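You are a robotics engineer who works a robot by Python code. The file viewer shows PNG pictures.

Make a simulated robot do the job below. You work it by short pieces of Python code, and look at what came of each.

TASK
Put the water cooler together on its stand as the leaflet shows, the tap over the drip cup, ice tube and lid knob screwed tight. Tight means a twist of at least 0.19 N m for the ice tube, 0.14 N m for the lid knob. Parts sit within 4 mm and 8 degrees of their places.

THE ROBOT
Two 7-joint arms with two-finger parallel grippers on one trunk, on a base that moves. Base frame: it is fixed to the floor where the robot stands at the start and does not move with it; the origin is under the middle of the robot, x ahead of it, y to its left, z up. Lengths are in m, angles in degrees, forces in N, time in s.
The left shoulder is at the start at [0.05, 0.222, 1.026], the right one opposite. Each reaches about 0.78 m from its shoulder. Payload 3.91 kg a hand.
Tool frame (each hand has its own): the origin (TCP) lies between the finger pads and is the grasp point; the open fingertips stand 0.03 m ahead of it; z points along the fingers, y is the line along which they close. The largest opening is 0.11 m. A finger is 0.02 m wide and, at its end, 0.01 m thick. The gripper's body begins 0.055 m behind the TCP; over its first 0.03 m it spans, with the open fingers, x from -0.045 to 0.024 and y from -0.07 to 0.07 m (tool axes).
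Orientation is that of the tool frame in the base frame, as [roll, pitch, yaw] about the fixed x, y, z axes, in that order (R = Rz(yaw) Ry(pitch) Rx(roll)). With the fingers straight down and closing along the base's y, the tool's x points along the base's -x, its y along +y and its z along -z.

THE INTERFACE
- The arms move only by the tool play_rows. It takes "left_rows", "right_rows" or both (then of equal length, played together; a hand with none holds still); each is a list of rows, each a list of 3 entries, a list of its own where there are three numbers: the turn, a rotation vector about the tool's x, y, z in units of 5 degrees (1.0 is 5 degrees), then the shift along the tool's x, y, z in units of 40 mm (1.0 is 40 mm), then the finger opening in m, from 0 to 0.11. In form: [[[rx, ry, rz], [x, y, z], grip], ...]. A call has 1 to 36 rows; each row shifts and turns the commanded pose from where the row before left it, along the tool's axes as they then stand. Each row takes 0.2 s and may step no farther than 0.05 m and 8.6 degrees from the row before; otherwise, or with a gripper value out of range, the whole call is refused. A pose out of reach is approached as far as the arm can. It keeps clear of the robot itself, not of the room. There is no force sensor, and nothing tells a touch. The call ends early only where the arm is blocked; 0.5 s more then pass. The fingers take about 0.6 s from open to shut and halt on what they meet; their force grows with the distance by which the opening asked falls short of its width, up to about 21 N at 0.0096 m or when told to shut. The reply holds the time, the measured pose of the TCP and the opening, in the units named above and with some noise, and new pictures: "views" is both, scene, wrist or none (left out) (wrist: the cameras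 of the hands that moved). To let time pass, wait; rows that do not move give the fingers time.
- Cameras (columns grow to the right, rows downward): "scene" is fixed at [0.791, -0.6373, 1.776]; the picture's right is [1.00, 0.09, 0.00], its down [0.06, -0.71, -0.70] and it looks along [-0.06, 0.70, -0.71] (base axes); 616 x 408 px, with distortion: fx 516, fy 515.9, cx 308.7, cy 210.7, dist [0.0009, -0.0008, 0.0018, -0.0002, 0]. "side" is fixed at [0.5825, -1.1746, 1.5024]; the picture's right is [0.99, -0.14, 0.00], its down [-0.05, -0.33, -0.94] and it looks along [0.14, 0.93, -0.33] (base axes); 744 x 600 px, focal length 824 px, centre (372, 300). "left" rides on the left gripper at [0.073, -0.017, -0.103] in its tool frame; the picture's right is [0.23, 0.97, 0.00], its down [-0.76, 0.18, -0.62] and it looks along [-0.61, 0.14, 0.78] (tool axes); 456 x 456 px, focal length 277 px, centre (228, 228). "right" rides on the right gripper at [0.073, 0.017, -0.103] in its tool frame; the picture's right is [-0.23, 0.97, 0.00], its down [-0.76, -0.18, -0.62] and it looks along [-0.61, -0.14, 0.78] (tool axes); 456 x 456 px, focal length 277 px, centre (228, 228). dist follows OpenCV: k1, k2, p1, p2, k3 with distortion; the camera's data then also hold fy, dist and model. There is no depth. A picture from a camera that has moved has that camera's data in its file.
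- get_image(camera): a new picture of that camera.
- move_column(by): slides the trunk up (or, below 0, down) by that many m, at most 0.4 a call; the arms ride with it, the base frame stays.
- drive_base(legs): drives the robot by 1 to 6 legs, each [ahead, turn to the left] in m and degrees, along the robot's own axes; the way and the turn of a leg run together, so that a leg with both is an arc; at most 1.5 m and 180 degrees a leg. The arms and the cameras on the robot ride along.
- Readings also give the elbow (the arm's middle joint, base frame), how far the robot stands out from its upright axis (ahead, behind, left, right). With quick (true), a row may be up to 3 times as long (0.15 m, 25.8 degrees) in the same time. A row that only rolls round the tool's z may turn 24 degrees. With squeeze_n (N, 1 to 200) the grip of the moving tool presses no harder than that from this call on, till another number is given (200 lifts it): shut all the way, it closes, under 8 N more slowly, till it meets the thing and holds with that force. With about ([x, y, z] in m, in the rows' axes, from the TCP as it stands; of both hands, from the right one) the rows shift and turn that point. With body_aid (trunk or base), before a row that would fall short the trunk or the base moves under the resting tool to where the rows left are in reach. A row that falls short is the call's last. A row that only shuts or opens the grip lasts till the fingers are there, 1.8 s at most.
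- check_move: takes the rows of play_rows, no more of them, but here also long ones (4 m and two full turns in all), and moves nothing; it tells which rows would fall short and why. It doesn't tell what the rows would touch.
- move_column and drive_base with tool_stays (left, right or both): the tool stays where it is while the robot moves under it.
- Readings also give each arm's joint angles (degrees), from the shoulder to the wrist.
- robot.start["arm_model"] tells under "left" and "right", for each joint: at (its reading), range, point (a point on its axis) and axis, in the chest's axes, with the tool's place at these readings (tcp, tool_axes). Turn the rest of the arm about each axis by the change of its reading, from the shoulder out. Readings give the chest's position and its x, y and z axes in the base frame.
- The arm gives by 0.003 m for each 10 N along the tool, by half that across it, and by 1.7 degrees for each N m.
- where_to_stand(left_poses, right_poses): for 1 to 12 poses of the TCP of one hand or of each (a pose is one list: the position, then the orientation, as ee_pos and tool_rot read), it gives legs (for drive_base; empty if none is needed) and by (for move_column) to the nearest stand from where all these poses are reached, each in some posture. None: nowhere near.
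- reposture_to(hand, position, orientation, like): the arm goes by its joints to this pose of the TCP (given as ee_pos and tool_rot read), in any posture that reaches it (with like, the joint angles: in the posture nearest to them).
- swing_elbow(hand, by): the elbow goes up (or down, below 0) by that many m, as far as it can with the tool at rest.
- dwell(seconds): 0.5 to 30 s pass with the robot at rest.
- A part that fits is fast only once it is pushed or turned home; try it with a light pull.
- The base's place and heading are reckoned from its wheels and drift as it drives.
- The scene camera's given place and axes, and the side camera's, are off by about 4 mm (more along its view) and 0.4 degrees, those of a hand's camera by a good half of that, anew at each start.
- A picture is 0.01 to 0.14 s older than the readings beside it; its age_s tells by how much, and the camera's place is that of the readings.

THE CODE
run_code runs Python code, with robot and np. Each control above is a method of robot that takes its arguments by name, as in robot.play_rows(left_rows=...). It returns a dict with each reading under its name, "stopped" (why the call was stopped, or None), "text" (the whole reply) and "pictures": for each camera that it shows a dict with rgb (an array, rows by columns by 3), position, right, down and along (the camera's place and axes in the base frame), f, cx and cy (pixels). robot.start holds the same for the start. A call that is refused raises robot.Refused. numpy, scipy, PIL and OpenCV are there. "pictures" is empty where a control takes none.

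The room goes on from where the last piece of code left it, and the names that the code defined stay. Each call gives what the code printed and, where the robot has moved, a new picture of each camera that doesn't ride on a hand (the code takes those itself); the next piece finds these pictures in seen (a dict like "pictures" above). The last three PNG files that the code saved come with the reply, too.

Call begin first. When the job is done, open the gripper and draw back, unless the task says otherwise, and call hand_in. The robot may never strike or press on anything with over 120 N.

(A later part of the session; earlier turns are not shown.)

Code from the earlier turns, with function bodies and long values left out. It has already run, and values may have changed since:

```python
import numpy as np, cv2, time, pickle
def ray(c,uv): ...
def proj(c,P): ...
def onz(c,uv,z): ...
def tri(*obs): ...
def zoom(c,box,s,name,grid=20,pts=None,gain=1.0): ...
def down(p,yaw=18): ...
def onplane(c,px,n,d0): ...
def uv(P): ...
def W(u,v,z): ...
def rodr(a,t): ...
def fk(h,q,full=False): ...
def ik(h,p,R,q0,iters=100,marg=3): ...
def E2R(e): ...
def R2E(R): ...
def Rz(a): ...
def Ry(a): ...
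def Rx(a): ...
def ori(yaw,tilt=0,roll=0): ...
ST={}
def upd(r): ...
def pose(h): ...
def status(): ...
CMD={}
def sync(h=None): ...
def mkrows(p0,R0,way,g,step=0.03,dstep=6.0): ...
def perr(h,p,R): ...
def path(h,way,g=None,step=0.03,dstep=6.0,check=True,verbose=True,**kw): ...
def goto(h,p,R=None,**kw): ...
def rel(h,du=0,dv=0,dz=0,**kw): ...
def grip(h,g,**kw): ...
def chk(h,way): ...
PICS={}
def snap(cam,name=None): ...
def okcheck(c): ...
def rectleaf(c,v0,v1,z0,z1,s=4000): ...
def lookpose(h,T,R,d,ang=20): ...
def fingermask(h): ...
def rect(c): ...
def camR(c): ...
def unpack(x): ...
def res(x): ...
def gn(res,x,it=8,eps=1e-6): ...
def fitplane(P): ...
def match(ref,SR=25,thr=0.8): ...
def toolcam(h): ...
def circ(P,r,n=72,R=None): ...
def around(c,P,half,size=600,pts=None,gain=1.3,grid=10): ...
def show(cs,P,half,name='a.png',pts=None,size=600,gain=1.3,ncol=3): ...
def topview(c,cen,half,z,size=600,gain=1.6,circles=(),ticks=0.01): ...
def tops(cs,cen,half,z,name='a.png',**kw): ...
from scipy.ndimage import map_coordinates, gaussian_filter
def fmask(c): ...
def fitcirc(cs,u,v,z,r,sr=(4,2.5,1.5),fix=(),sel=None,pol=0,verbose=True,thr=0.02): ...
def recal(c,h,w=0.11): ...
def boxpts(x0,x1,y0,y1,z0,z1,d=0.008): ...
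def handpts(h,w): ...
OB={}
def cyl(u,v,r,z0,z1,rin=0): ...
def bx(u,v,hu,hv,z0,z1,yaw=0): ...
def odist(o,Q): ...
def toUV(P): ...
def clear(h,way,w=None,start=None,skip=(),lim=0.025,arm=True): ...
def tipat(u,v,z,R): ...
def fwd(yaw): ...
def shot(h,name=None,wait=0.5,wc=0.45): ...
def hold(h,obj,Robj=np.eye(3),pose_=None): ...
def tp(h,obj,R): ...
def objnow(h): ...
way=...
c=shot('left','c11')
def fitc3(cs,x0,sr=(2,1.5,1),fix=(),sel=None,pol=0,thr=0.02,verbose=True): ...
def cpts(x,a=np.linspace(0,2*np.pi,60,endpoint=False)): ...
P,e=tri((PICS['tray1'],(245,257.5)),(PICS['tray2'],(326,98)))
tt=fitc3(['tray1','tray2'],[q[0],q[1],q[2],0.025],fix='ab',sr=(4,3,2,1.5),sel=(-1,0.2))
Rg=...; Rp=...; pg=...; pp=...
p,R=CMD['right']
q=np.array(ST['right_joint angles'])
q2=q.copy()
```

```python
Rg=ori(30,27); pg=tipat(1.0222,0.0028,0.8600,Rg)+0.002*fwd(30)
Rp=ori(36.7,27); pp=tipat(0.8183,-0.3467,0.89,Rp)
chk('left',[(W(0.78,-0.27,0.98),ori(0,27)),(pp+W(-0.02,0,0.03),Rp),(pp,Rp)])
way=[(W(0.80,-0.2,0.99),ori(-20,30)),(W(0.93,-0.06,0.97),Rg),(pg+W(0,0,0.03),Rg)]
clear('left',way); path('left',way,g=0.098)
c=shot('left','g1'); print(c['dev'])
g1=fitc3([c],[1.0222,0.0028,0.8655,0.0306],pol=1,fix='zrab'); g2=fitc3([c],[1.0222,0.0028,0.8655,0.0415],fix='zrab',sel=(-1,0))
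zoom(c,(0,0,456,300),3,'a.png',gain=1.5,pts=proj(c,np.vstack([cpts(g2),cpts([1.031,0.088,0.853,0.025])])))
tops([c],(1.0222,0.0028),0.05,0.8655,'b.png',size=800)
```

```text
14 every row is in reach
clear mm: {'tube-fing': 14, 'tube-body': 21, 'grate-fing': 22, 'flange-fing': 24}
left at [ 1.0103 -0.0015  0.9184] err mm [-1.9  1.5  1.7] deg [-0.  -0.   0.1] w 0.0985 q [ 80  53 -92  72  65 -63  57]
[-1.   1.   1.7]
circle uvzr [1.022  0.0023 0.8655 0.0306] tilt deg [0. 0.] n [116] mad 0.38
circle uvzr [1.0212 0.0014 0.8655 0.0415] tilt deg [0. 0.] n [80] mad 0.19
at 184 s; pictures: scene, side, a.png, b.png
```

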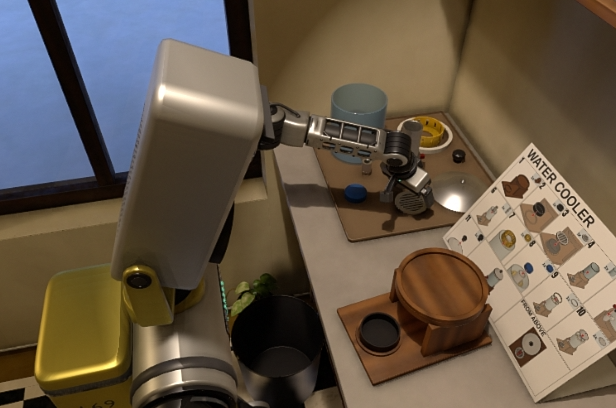

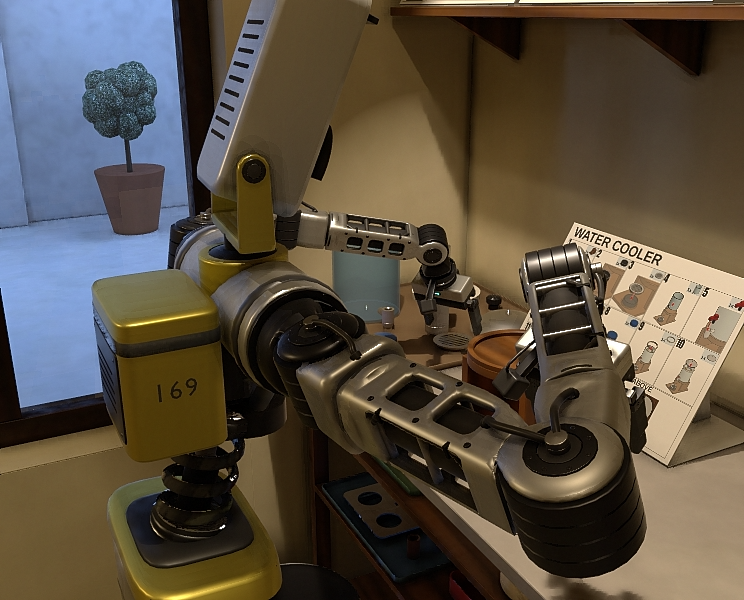

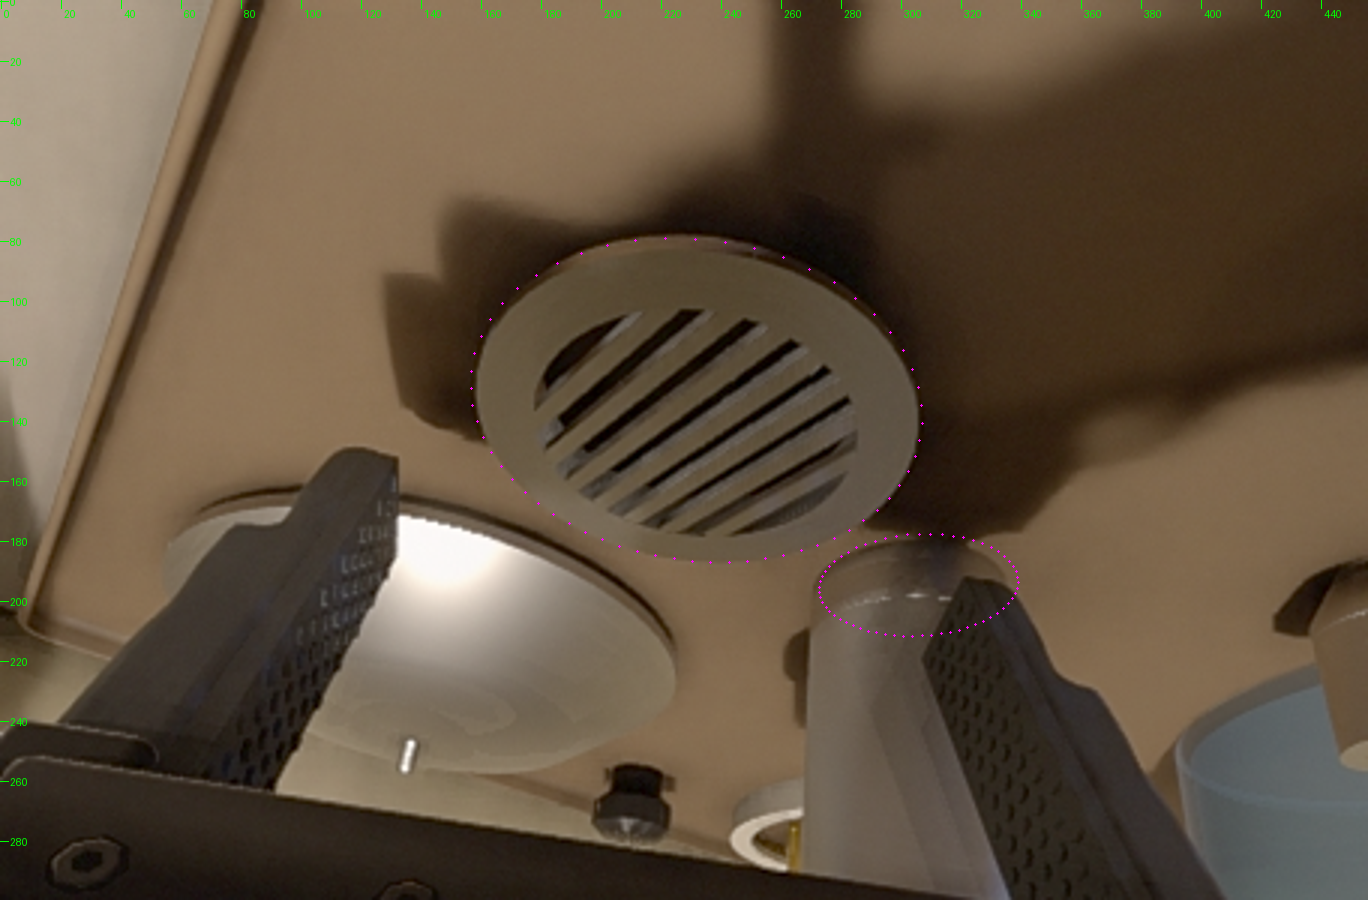

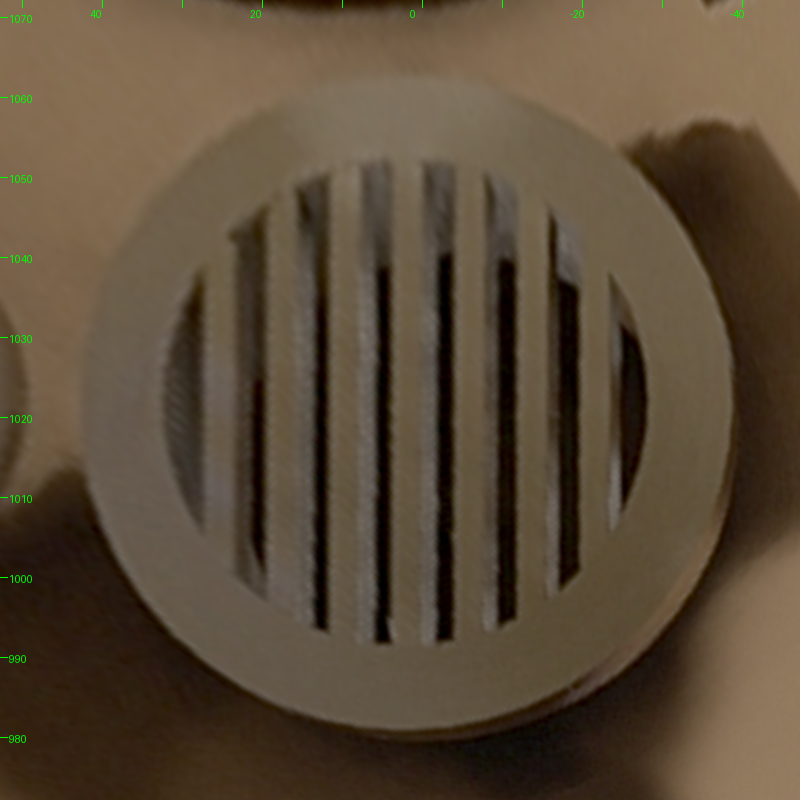

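```python
goto('left',pg+W(0,0,-0.0007),Rg,step=0.008)
grip('left',0.0,squeeze_n=14)
c=shot('left','g2'); print(c['dev'])
rel('left',dz=0.03,step=0.008)
c=shot('left','g3'); print(c['dev'])
g1=fitc3([c],[1.0222,0.0028,0.8955,0.0306],pol=1,fix='r'); g2=fitc3([c],[1.0222,0.0028,0.8955,0.0306],pol=1,fix='zrab')
zoom(c,(0,0,456,300),3,'a.png',gain=1.5,pts=proj(c,np.vstack([cpts([1.0222,0.0028,0.8955,0.0405]),cpts([1.0222,0.0028,0.8955,0.0306])])))
```

```text
left at [ 1.0107 -0.0029  0.8868] err mm [-1.5  0.1  0.8] deg [ 0.  -0.1 -0. ] w 0.0985 q [ 77  52 -92  70  63 -59  58]
left width 0.0808
[-0.9  0.2  0.4]
left at [ 1.0115 -0.0031  0.9177] err mm [-0.6 -0.1  1.7] deg [ 0.1 -0.1  0.1] w 0.0808 q [ 80  53 -90  72  64 -63  56]
[ 0.1 -0.2  0.7]
circle uvzr [1.0233 0.0036 0.8957 0.0306] tilt deg [ 0.3 -1. ] n [93] mad 0.2
circle uvzr [1.0242 0.0036 0.8955 0.0306] tilt deg [0. 0.] n [120] mad 0.46
at 188 s; pictures: scene, side, a.png
```

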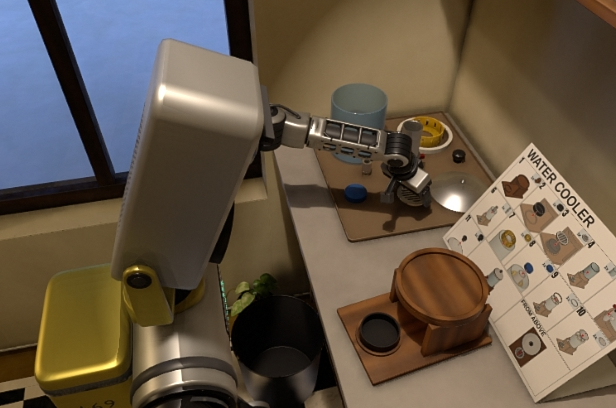

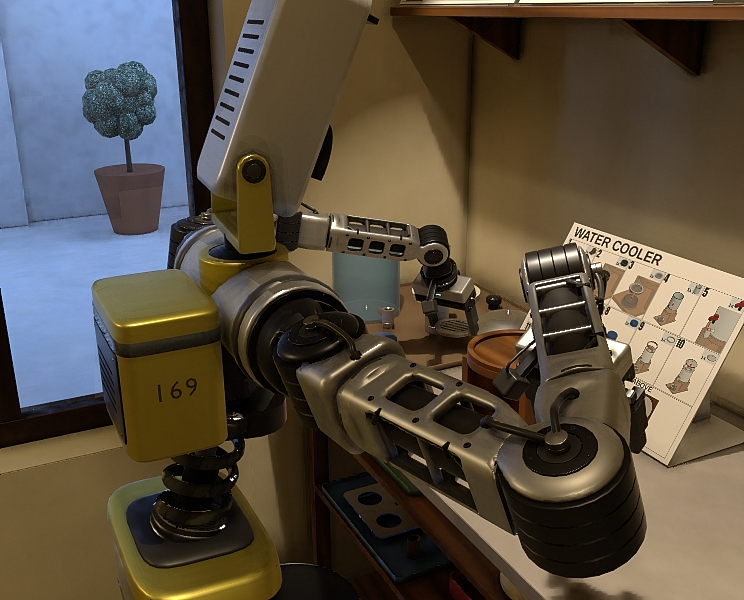

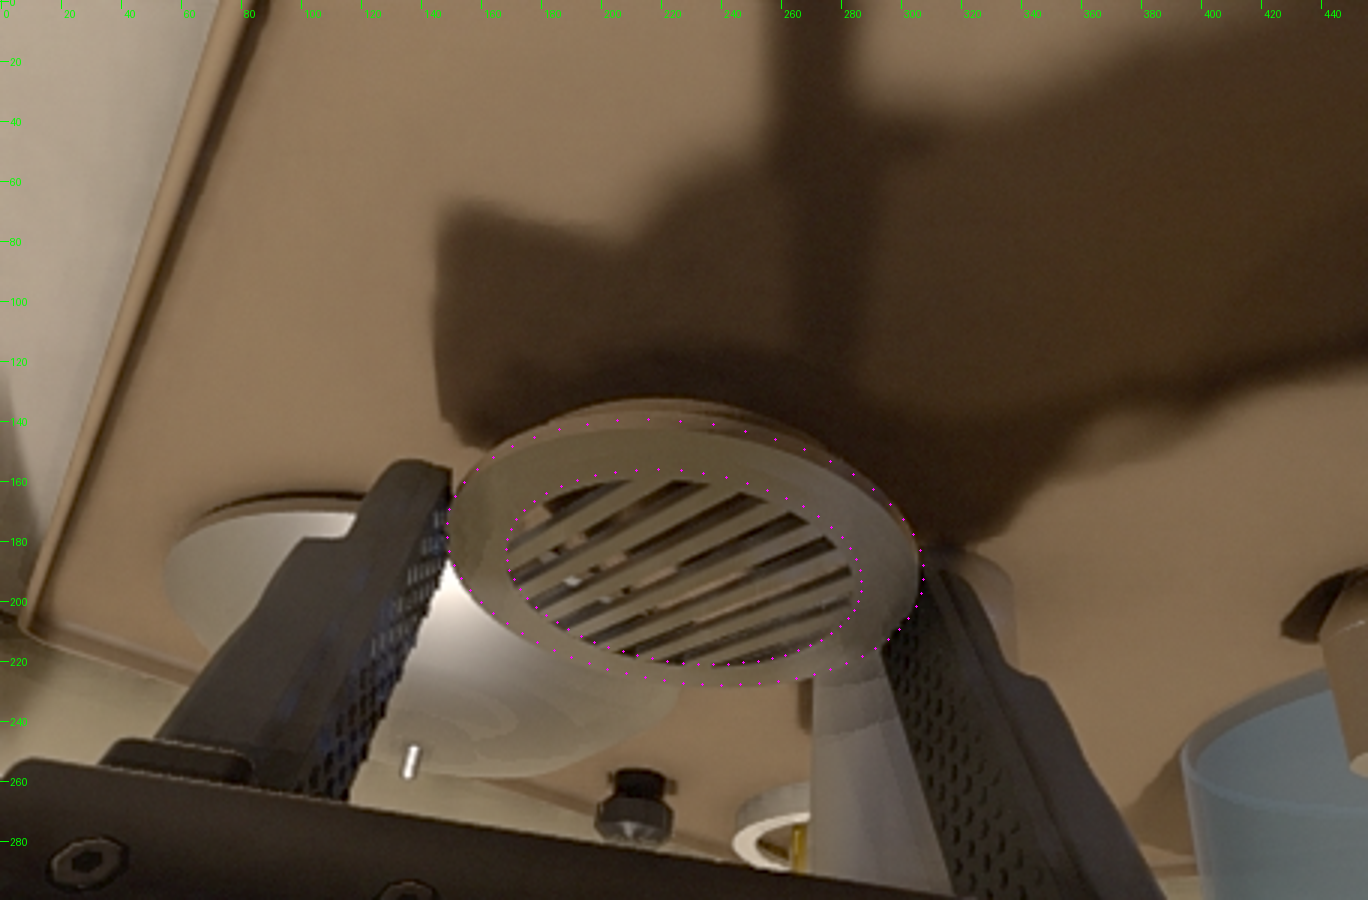

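```python
hold('left',W(1.0229,0.0032,0.8960)); del OB['grate']
Rp=ori(37.0,27)
way=[tp('left',W(0.92,-0.07,0.92),Rg),tp('left',W(0.79,-0.16,0.925),Rg),tp('left',W(0.79,-0.345,0.925),Rp),tp('left',W(0.8183,-0.3467,0.915),Rp),tp('left',W(0.8183,-0.3467,0.907),Rp)]
clear('left',way,0.081)
path('left',way[:3],step=0.025); path('left',way[3:],step=0.01)
Rr_=ori(85,52); pr=lookpose('right',W(0.8185,-0.3466,0.89),Rr_,0.31); print(uv(pr)); clear('right',[(pr,Rr_)]); goto('right',pr,Rr_)
c=shot('left','g4'); r1=shot('right','r6'); print(c['dev'],r1['dev'])
pp_=np.vstack([cpts([0.8183,-0.3467,0.889,0.04]),cpts([0.8183,-0.3467,0.907,0.0405])])
show([c,r1],W(0.8185,-0.3466,0.895),0.06,pts=pp_,size=900,gain=1.8)
```

```text
clear mm: {'cup-fing': 7, 'standtop-body': 19, 'legs-fing': 23}
left at [ 0.7781 -0.3525  0.9452] err mm [-1.9  0.   0.2] deg [-0.1  0.2  0.1] w 0.0808 q [  90   18 -102  122   67 -101  141]
left at [ 0.8056 -0.3538  0.9278] err mm [-2.8  0.4  0.8] deg [-0.1  0.3  0.1] w 0.0808 q [  89   18 -104  116   64  -97  136]
[ 0.8207 -0.5162  0.9799]
clear mm: {}
right at [ 0.8191 -0.5145  0.9802] err mm [-1.6  1.7  0.3] deg [ 0.2 -0.2  0.2] w 0.11 q [ 80  61 -94 116 116 -38 -48]
[-1.8  0.3  0.2] [-1.7  0.2  1.5]
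at 198 s; pictures: scene, side, a.png
```

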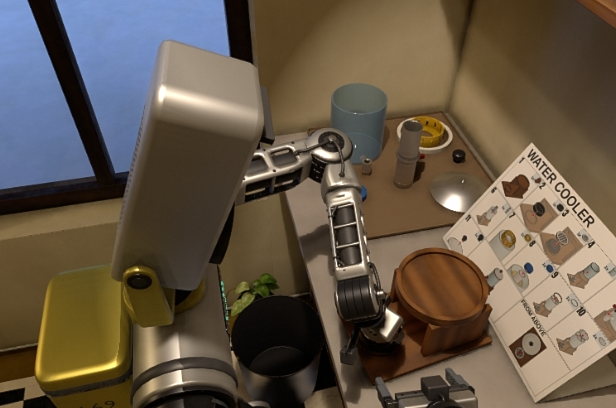

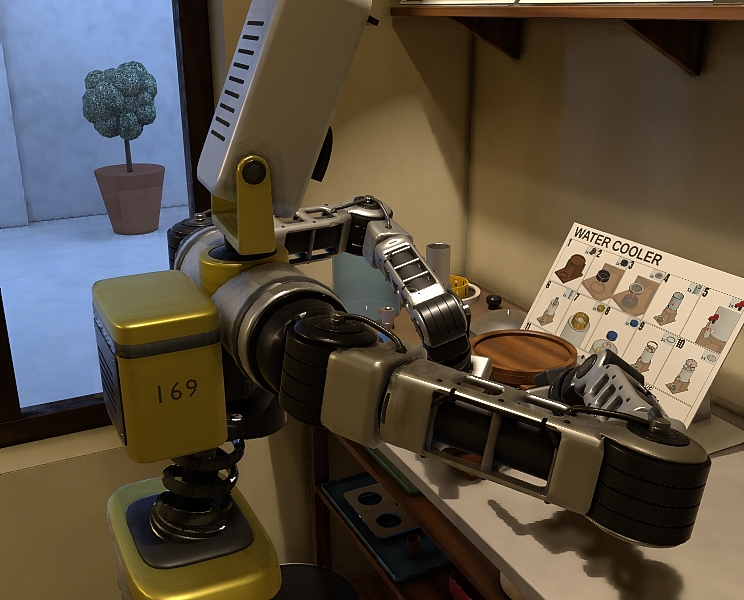

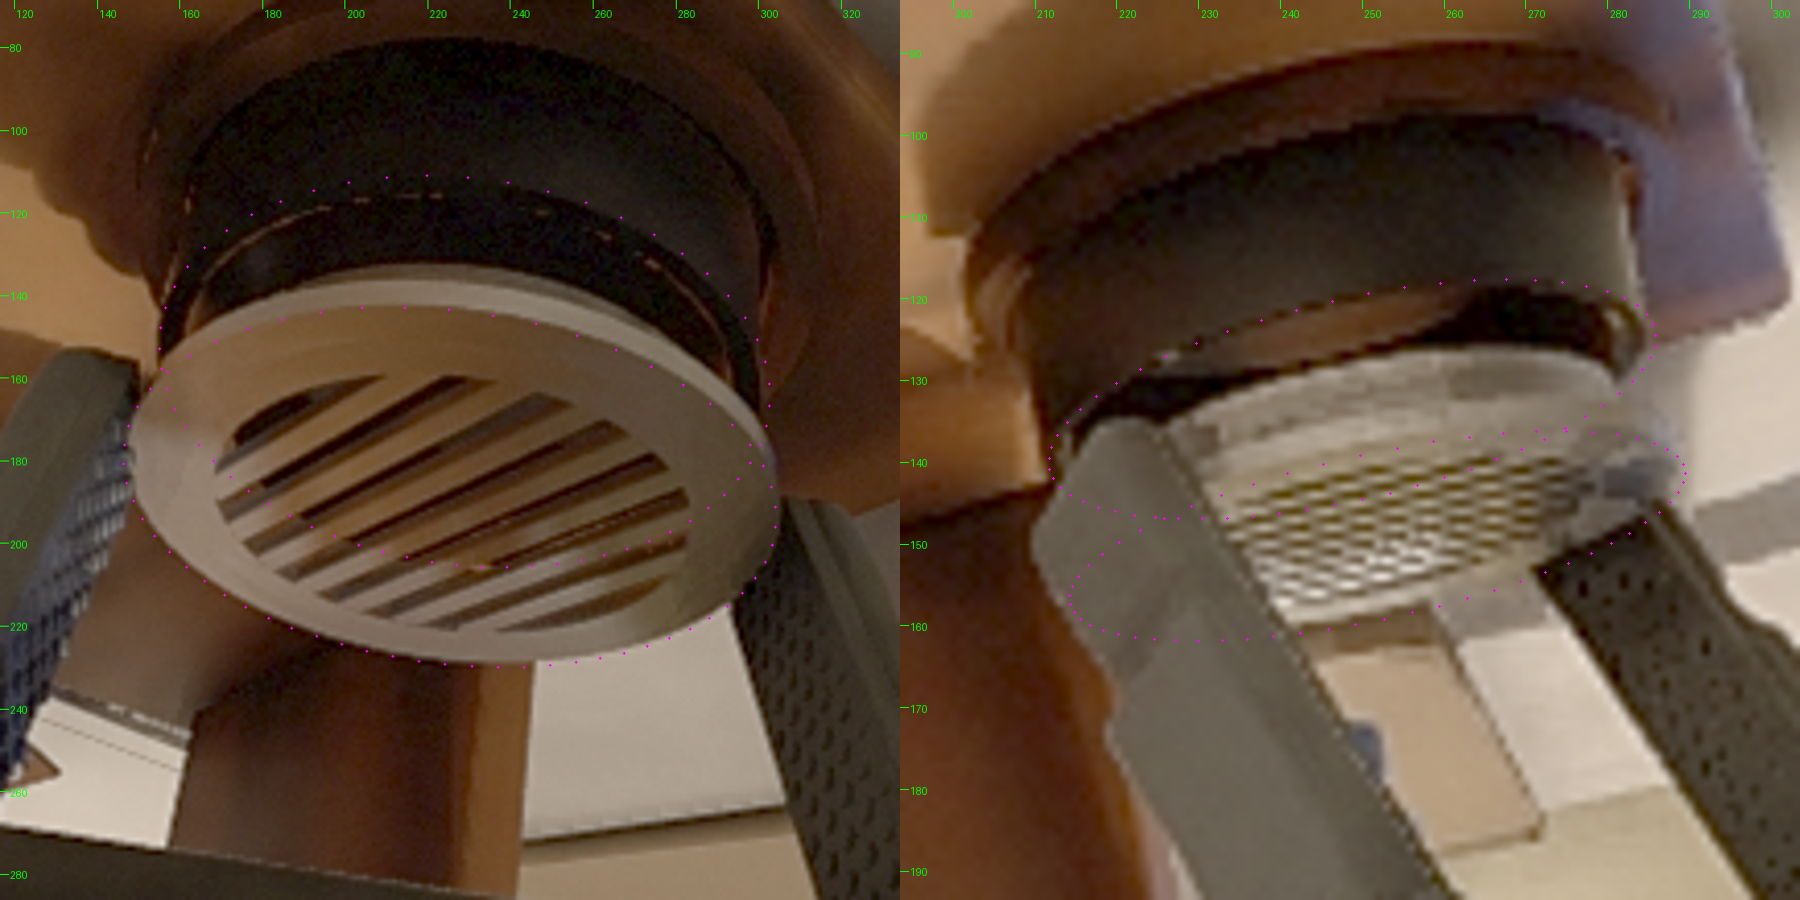

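```python
path('left',[tp('left',W(0.8190,-0.3467,0.905),Rp),tp('left',W(0.8190,-0.3467,0.8925),Rp)],step=0.003)
c=shot('left','g5'); r1=shot('right','r7'); print(c['dev'],r1['dev'])
pp_=np.vstack([cpts([0.8183,-0.3467,0.8925,0.0405])])
show([c,r1],W(0.8185,-0.3466,0.89),0.06,pts=pp_,size=900,gain=1.8)
```

```text
left at [ 0.8081 -0.3551  0.9138] err mm [-0.9 -0.9  1.3] deg [-0.1  0.3  0.1] w 0.0809 q [  88   17 -105  114   62  -96  136]
[-1.  -0.8  1.8] [-1.8  0.2  1.6]
at 200 s; pictures: scene, side, a.png
```

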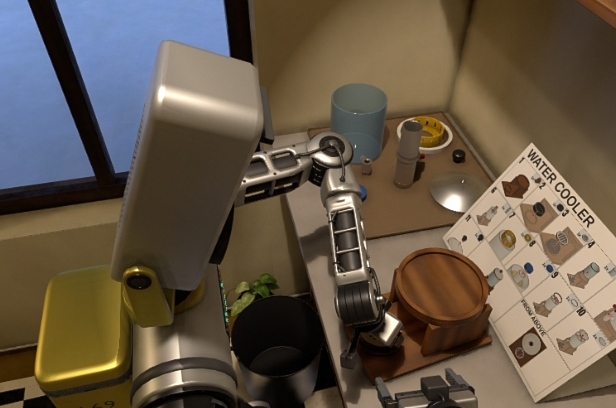

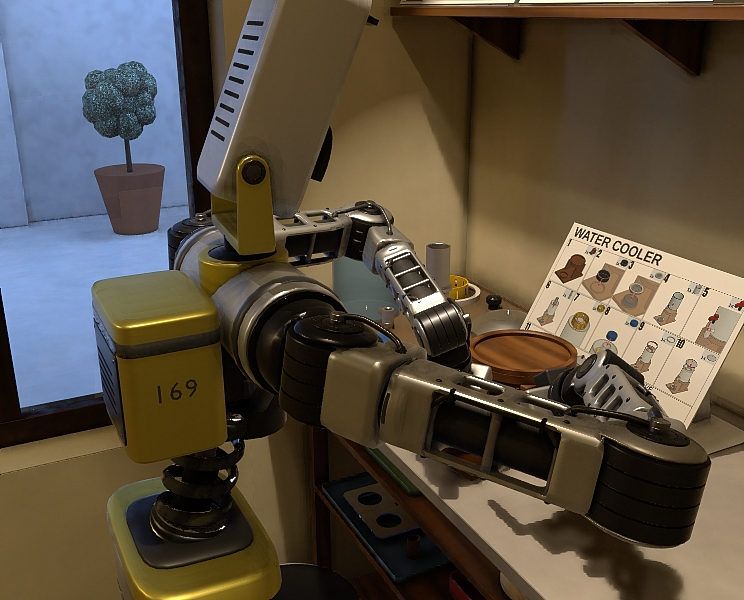

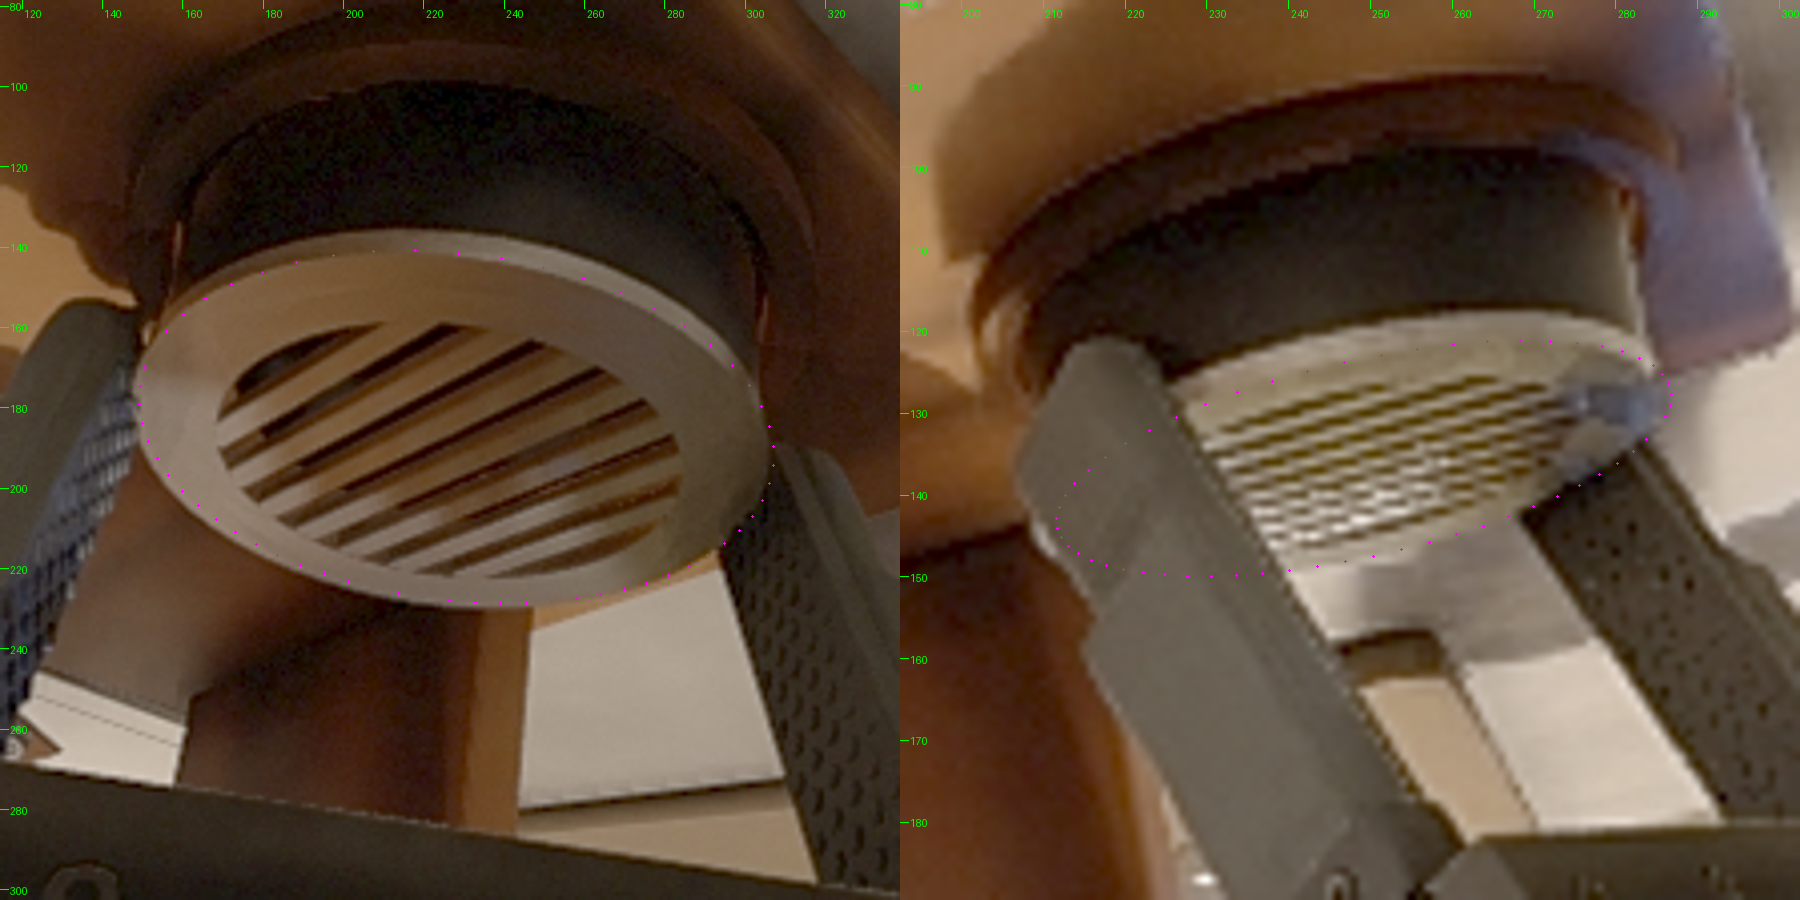

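```python
rel('left',dz=-0.0007,step=0.003)
grip('left',0.1)
path('left',[(CMD['left'][0]+W(-0.005,0,0.02),Rp),(CMD['left'][0]+W(-0.04,0,0.05),Rp)],step=0.015)
c=shot('left','g6'); r1=shot('right','r8')
goto('left',W(0.79,-0.30,1.02),ori(-20,10)); c2=shot('left','g7')
g1=fitc3([c,c2,r1],[0.8183,-0.3467,0.892,0.0306],pol=1); g2=fitc3([c,c2,r1],[0.8183,-0.3467,0.892,0.0405],sel=(-1,0.2))
tops([c,c2,r1],(0.8183,-0.3467),0.055,g1[2],'a.png')
OB['cup']=cyl(0.8183,-0.3467,0.041,0.864,0.893)
```

```text
left at [ 0.8081 -0.3551  0.9138] err mm [-0.9 -0.9  2. ] deg [-0.1  0.2  0. ] w 0.0808 q [  88   17 -105  114   62  -96  137]
left width 0.1001
left at [ 0.7686 -0.3529  0.9635] err mm [-0.5  1.3  1.7] deg [-0.   0.1  0. ] w 0.1001 q [  92   17 -102  124   69 -102  143]
left at [ 0.7905 -0.3005  1.0219] err mm [ 0.5 -0.5  1.9] deg [-0.4  0.1 -0.3] w 0.1001 q [ 99  44 -93 126  88 -84  62]
circle uvzr [ 0.8203 -0.3457  0.8917  0.0305] tilt deg [0.4 0.2] n [129, 126, 125] mad 0.22
circle uvzr [ 0.8205 -0.3456  0.8919  0.0415] tilt deg [ 0.  -0.5] n [83, 90, 81] mad 0.13
at 207 s; pictures: scene, side, a.png
```

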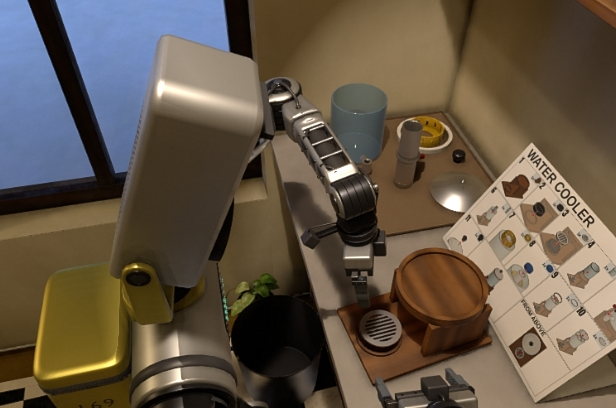

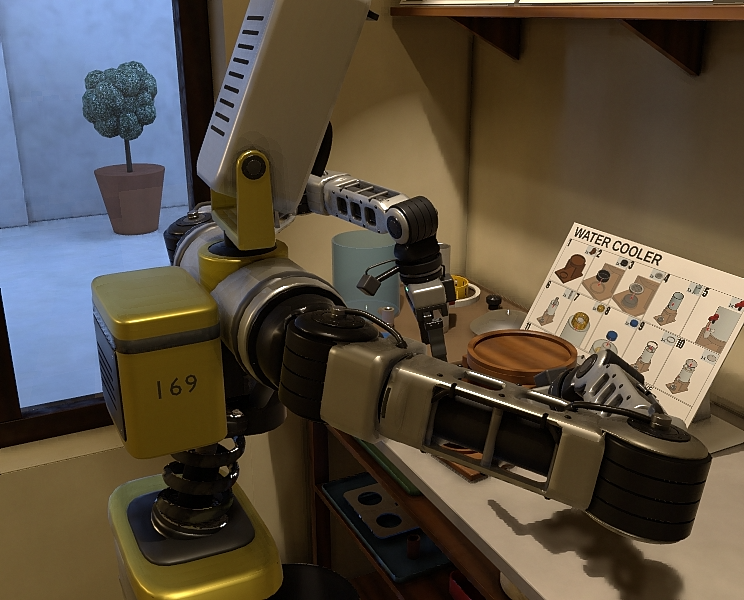

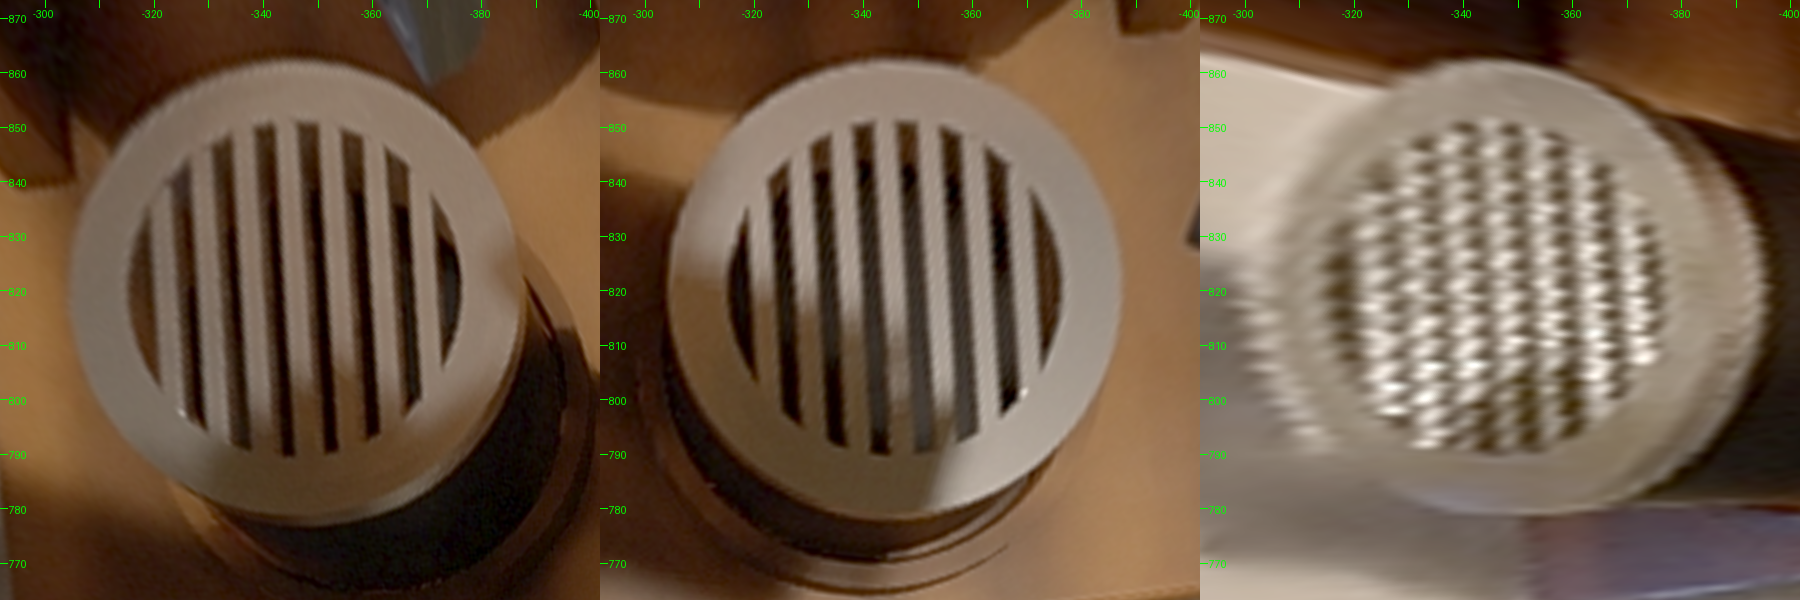

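```python
ro=fitc3(['s1','s2','s3','r1','r5','c13'],[0.8185,-0.3467,0.870,0.0462],sel=(0.2,1),pol=-1,fix='ab')
ro2=fitc3(['g6','g7','r8'],[0.8185,-0.3467,ro[2],ro[3]],sel=(0.1,1),pol=-1,fix='zrab')
for n in ['g6','g7','r8']: fitc3([n],[0.8203,-0.3457,0.8917,0.0305],pol=1,fix='zrab')
show(['g6','g7','r8'],W(0.8185,-0.3466,0.88),0.06,pts=np.vstack([cpts(ro),cpts([0.8185,-0.3467,0.889,0.04]),cpts([0.8185,-0.3467,0.870,0.04])]),gain=1.9)
```

```text
circle uvzr [ 0.8183 -0.3465  0.8706  0.0465] tilt deg [0. 0.] n [21, 66, 66, 40, 66, 69] mad 0.24
circle uvzr [ 0.8184 -0.3472  0.8706  0.0465] tilt deg [0. 0.] n [42, 57, 64] mad 0.2
circle uvzr [ 0.8203 -0.3458  0.8917  0.0305] tilt deg [0. 0.] n [127] mad 0.14
circle uvzr [ 0.8203 -0.3457  0.8917  0.0305] tilt deg [0. 0.] n [125] mad 0.13
circle uvzr [ 0.8204 -0.3455  0.8917  0.0305] tilt deg [0. 0.] n [127] mad 0.38
at 207 s; pictures: a.png
```

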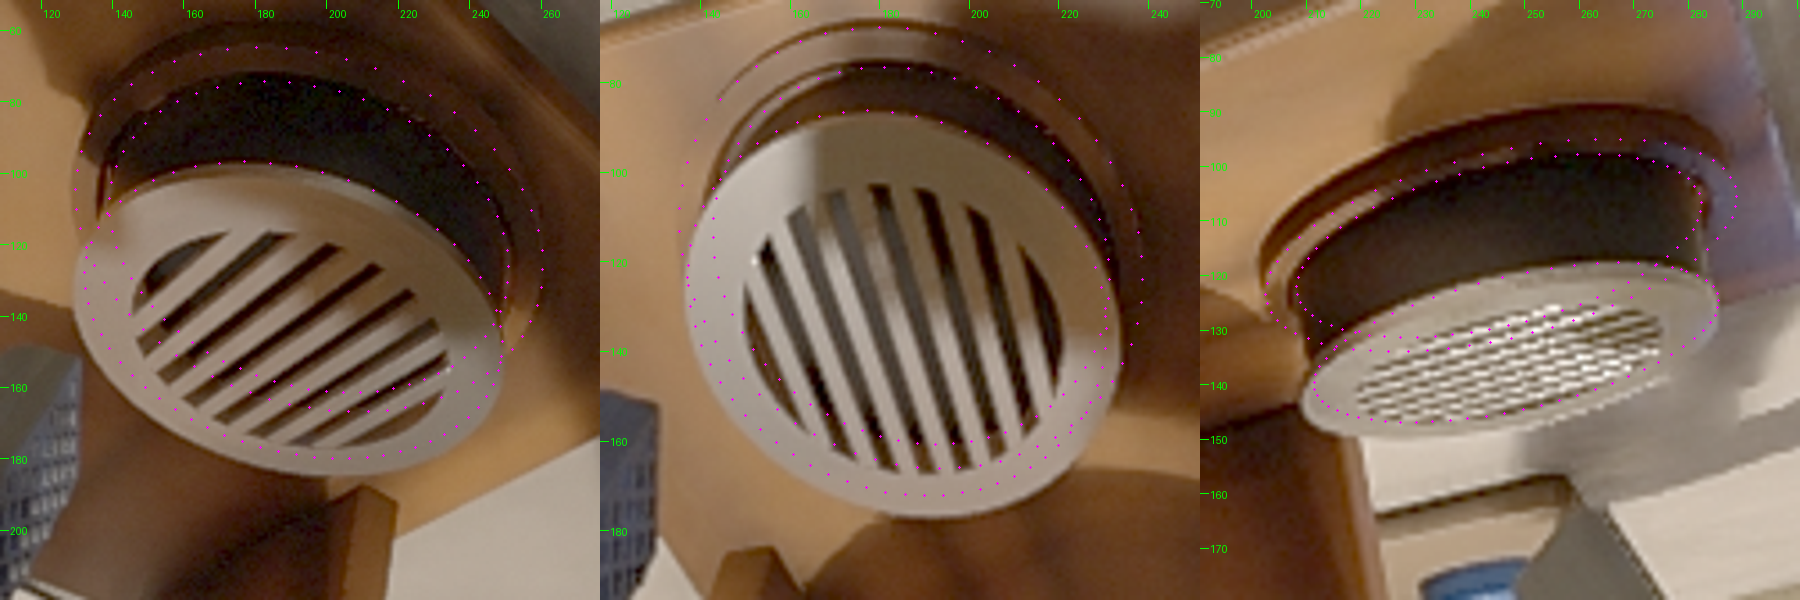

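```python
G=W(0.8203,-0.3457,0.8917)
Rg=ori(-5,25); pg=tipat(0.8203,-0.3457,0.8850,Rg)+0.0025*fwd(-5)
way=[(pg+W(-0.02,0,0.04),Rg),(pg+W(0,0,0.02),Rg),(pg,Rg)]
clear('left',way,0.098); path('left',way[:2],g=0.098); path('left',way[2:],step=0.008)
grip('left',0.0,squeeze_n=10); hold('left',G)
c=shot('left','g8'); print(c['dev'])
def slotang(c,cen,z):
    im=topview(c,cen,0.02,z,size=200,ticks=1).astype(float).mean(2)[25:175,40:175]
    gy,gx=np.gradient(gaussian_filter(im,2)); a=0.5*np.degrees(np.arctan2(2*(gx*gy).sum(),(gx*gx-gy*gy).sum())); return round(-a,1)
print([slotang(PICS[n],(0.8203,-0.3457),0.8917) for n in ('g6','g7','g8')], slotang(PICS['g1'],(1.0222,0.0028),0.8655),slotang(PICS['g3'],(1.0229,0.0032),0.896))
g1=fitc3([c],[0.8203,-0.3457,0.8917,0.0305],pol=1,fix='zrab')
```

```text
clear mm: {'cup-fing': 7, 'board-fing': 15, 'standtop-body': 23}
left at [ 0.8096 -0.348   0.9328] err mm [-0.5 -3.2  0.6] deg [ 0.3  0.4 -0.1] w 0.0982 q [  88   32 -104  126   55  -80   94]
left at [ 0.8096 -0.3451  0.9123] err mm [-0.6 -0.3  0.1] deg [ 0.3  0.4 -0.1] w 0.0982 q [  86   32 -106  124   51  -79   95]
left width 0.0815
[-1.1 -0.2  0.3]
[np.float64(3.8), np.float64(3.2), np.float64(4.0)] 0.1 -2.9
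circle uvzr [ 0.8201 -0.3458  0.8917  0.0305] tilt deg [0. 0.] n [129] mad 0.32
at 211 s; pictures: scene, side
```

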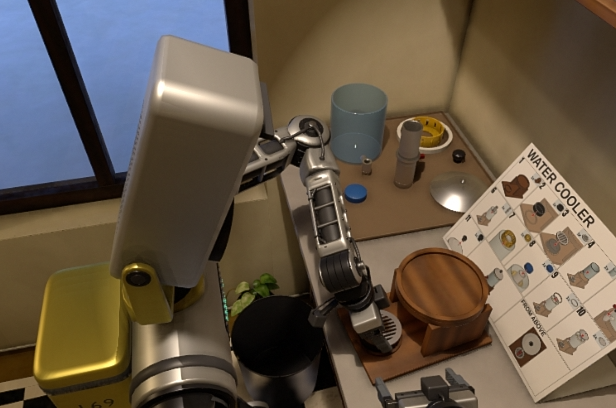

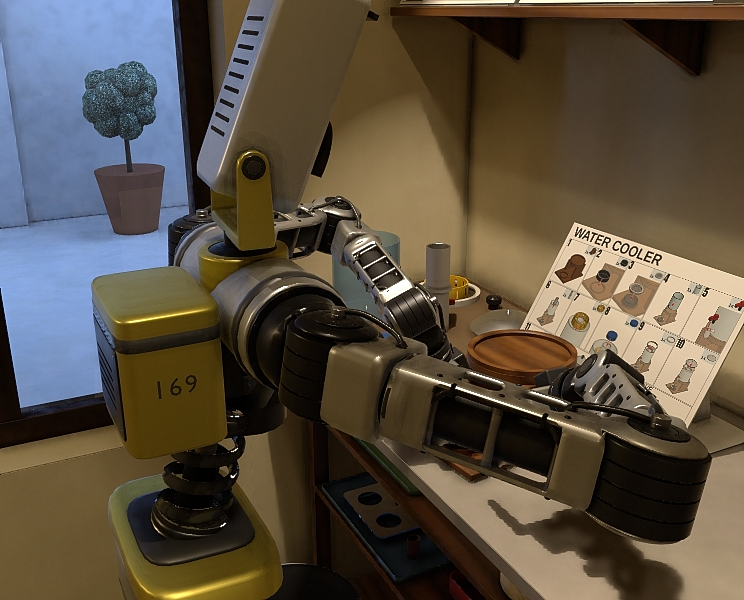

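```python
R2=ori(-1.6,25)
path('left',[tp('left',G+W(0,0,0.0012),Rg),tp('left',W(0.8184,-0.3467,0.8929),R2),tp('left',W(0.8184,-0.3467,0.8915),R2)],step=0.001,dstep=1)
grip('left',0.1)
path('left',[(CMD['left'][0]+W(-0.005,0,0.02),R2),(CMD['left'][0]+W(-0.04,0,0.05),R2)],step=0.015)
c=shot('left','g9'); r1=shot('right','r9')
goto('left',W(0.79,-0.30,1.02),ori(-20,10)); c2=shot('left','g10')
g1=fitc3([c,c2,r1],[0.8185,-0.3467,0.892,0.0305],pol=1); print([slotang(k,g1[:2],g1[2]) for k in (c,c2)])
tops([c,c2,r1],(0.8183,-0.3467),0.055,g1[2],'a.png')
```

```text
left at [ 0.8082 -0.3477  0.9134] err mm [-0.  -1.3  1.4] deg [0.2 0.3 0. ] w 0.0815 q [  84   30 -106  123   50  -81   99]
left width 0.0996
left at [ 0.7663 -0.3477  0.9644] err mm [-1.9 -1.3  2.4] deg [ 0.1  0.2 -0. ] w 0.0996 q [ 89  31 -99 134  59 -90 104]
left at [ 0.7893 -0.3006  1.0213] err mm [-0.7 -0.6  1.3] deg [ 0.3 -0.2 -0. ] w 0.0996 q [ 98  44 -92 126  88 -85  62]
circle uvzr [ 0.8179 -0.3473  0.892   0.0304] tilt deg [ 0.4 -0.7] n [129, 128, 114] mad 0.24
[np.float64(7.1), np.float64(7.1)]
at 219 s; pictures: scene, side, a.png
```

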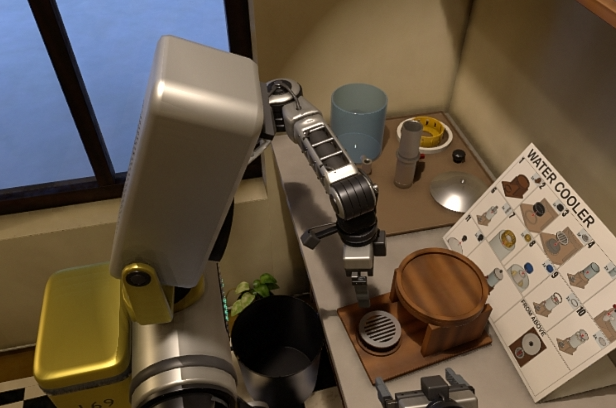

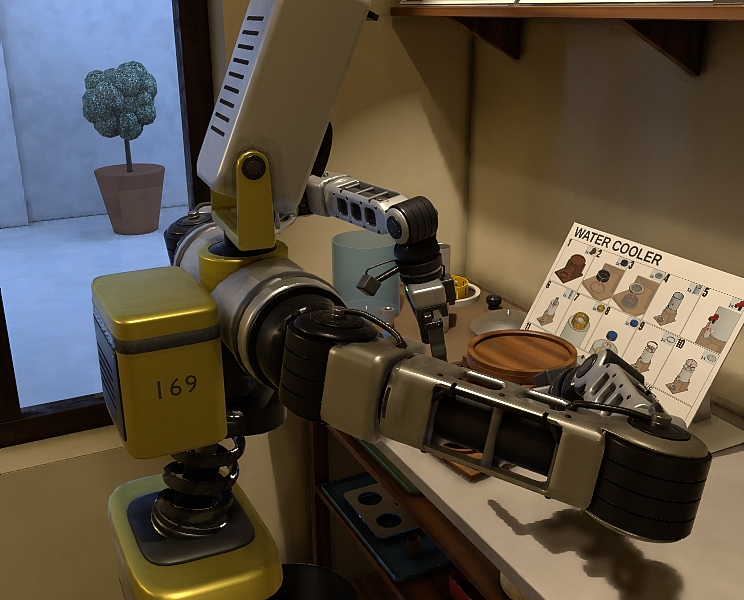

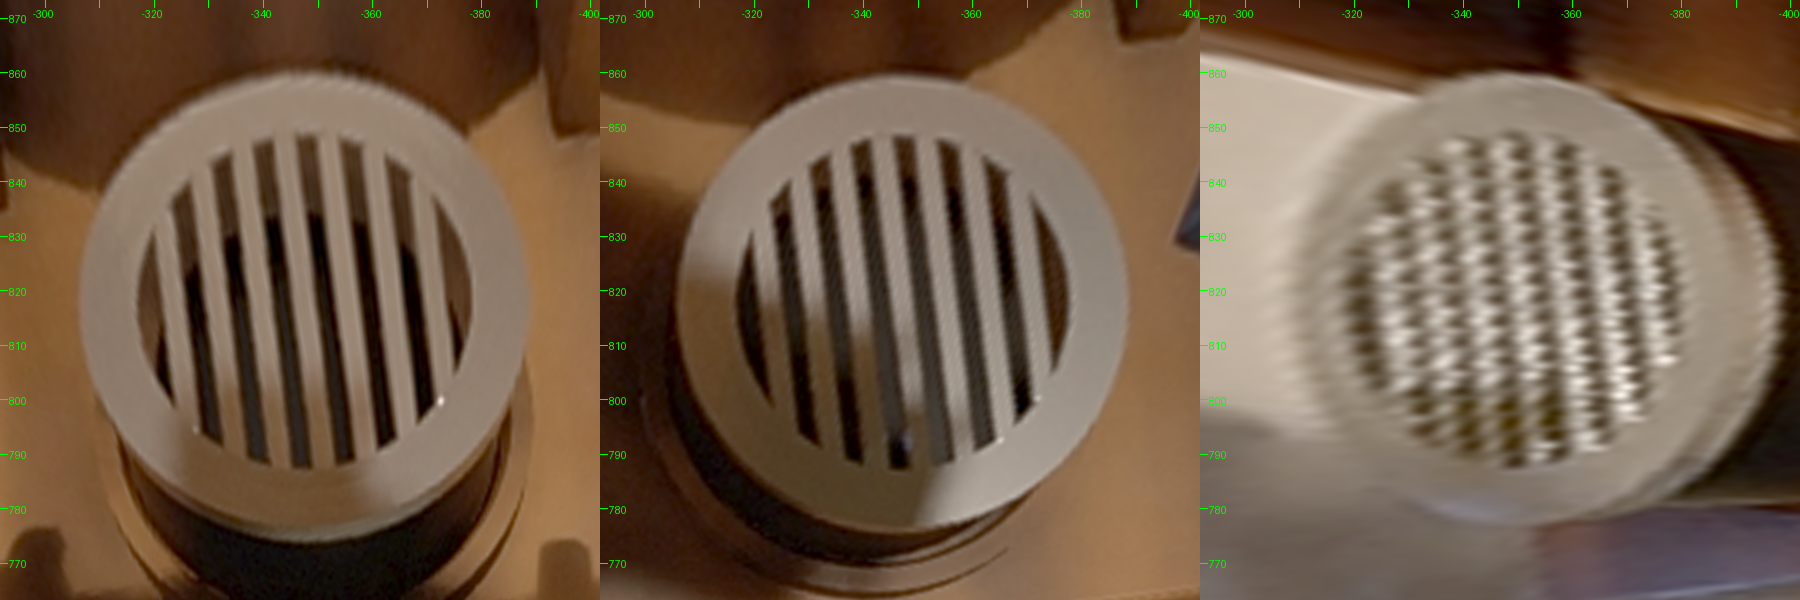

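```python
goto('left',W(0.76,-0.18,1.18),ori(0,5),g=0.11)
goto('right',W(0.76,-0.66,1.14),ori(10,15))
status()
b0=np.array(ST['robot x, y, heading'])
r=upd(robot.drive_base(legs=[[0,17],[0.12,0],[0,-17.4]])); status()
b1=np.array(ST['robot x, y, heading'])
def ride(b0,b1):
    Rb=Rz(b1[2]-b0[2])
    for h in CMD:
        p,R=CMD[h]; CMD[h]=(Rb@(p-np.r_[b0[:2],0])+np.r_[b1[:2],0],Rb@R); print(h,perr(h,*CMD[h]))
ride(b0,b1)
```

```text
left at [ 0.7615 -0.1808  1.1822] err mm [ 1.5 -0.8  2.2] deg [-0.1  0.3  0. ] w 0.1096 q [ 117   60  -80  118  115 -110   63]
right at [ 0.7591 -0.6611  1.1399] err mm [-0.9 -1.1 -0.1] deg [ 0.1 -0.2 -0.1] w 0.11 q [121  69 -89 131 106 -96  54]
t 223.8 base uv [ 0.4237 -0.4219] hd 0.4 chest z 1.178 out [0.379, 0.293, 0.535, 0.554]
left uvz [ 0.7604 -0.1813  1.1813] z [ 0.082  0.    -0.997] y [0. 1. 0.] w 0.1096 q [116.6, 60.2, -79.9, 118.2, 114.5, -109.6, 63.0] elb [0.614 0.05  1.256]
right uvz [ 0.7591 -0.6611  1.1399] z [ 0.258  0.045 -0.965] y [-0.172  0.985  0.   ] w 0.11 q [120.6, 69.4, -88.9, 131.0, 105.7, -95.9, 53.5] elb [ 0.58  -0.914  1.242]
t 227.3 base uv [ 0.5384 -0.3889] hd -0.2 chest z 1.1792 out [0.38, 0.293, 0.535, 0.554]
left uvz [ 0.8787 -0.1493  1.1814] z [ 0.082 -0.003 -0.997] y [ 0.012  1.    -0.002] w 0.1096 q [116.5, 60.2, -79.8, 118.2, 114.5, -109.6, 62.9] elb [0.737 0.083 1.256]
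right uvz [ 0.8736 -0.6291  1.1401] z [ 0.259  0.042 -0.965] y [-0.162  0.987 -0.   ] w 0.11 q [120.4, 69.3, -88.8, 131.0, 105.6, -95.8, 53.5] elb [ 0.689 -0.881  1.24 ]
left (array([0.0011, 0.0016, 0.0014]), array([-0.1855,  0.256 , -0.1085]))
right (array([0.001 , 0.0017, 0.0001]), array([ 0.0925, -0.1773, -0.1   ]))
at 227 s; pictures: scene, side
```

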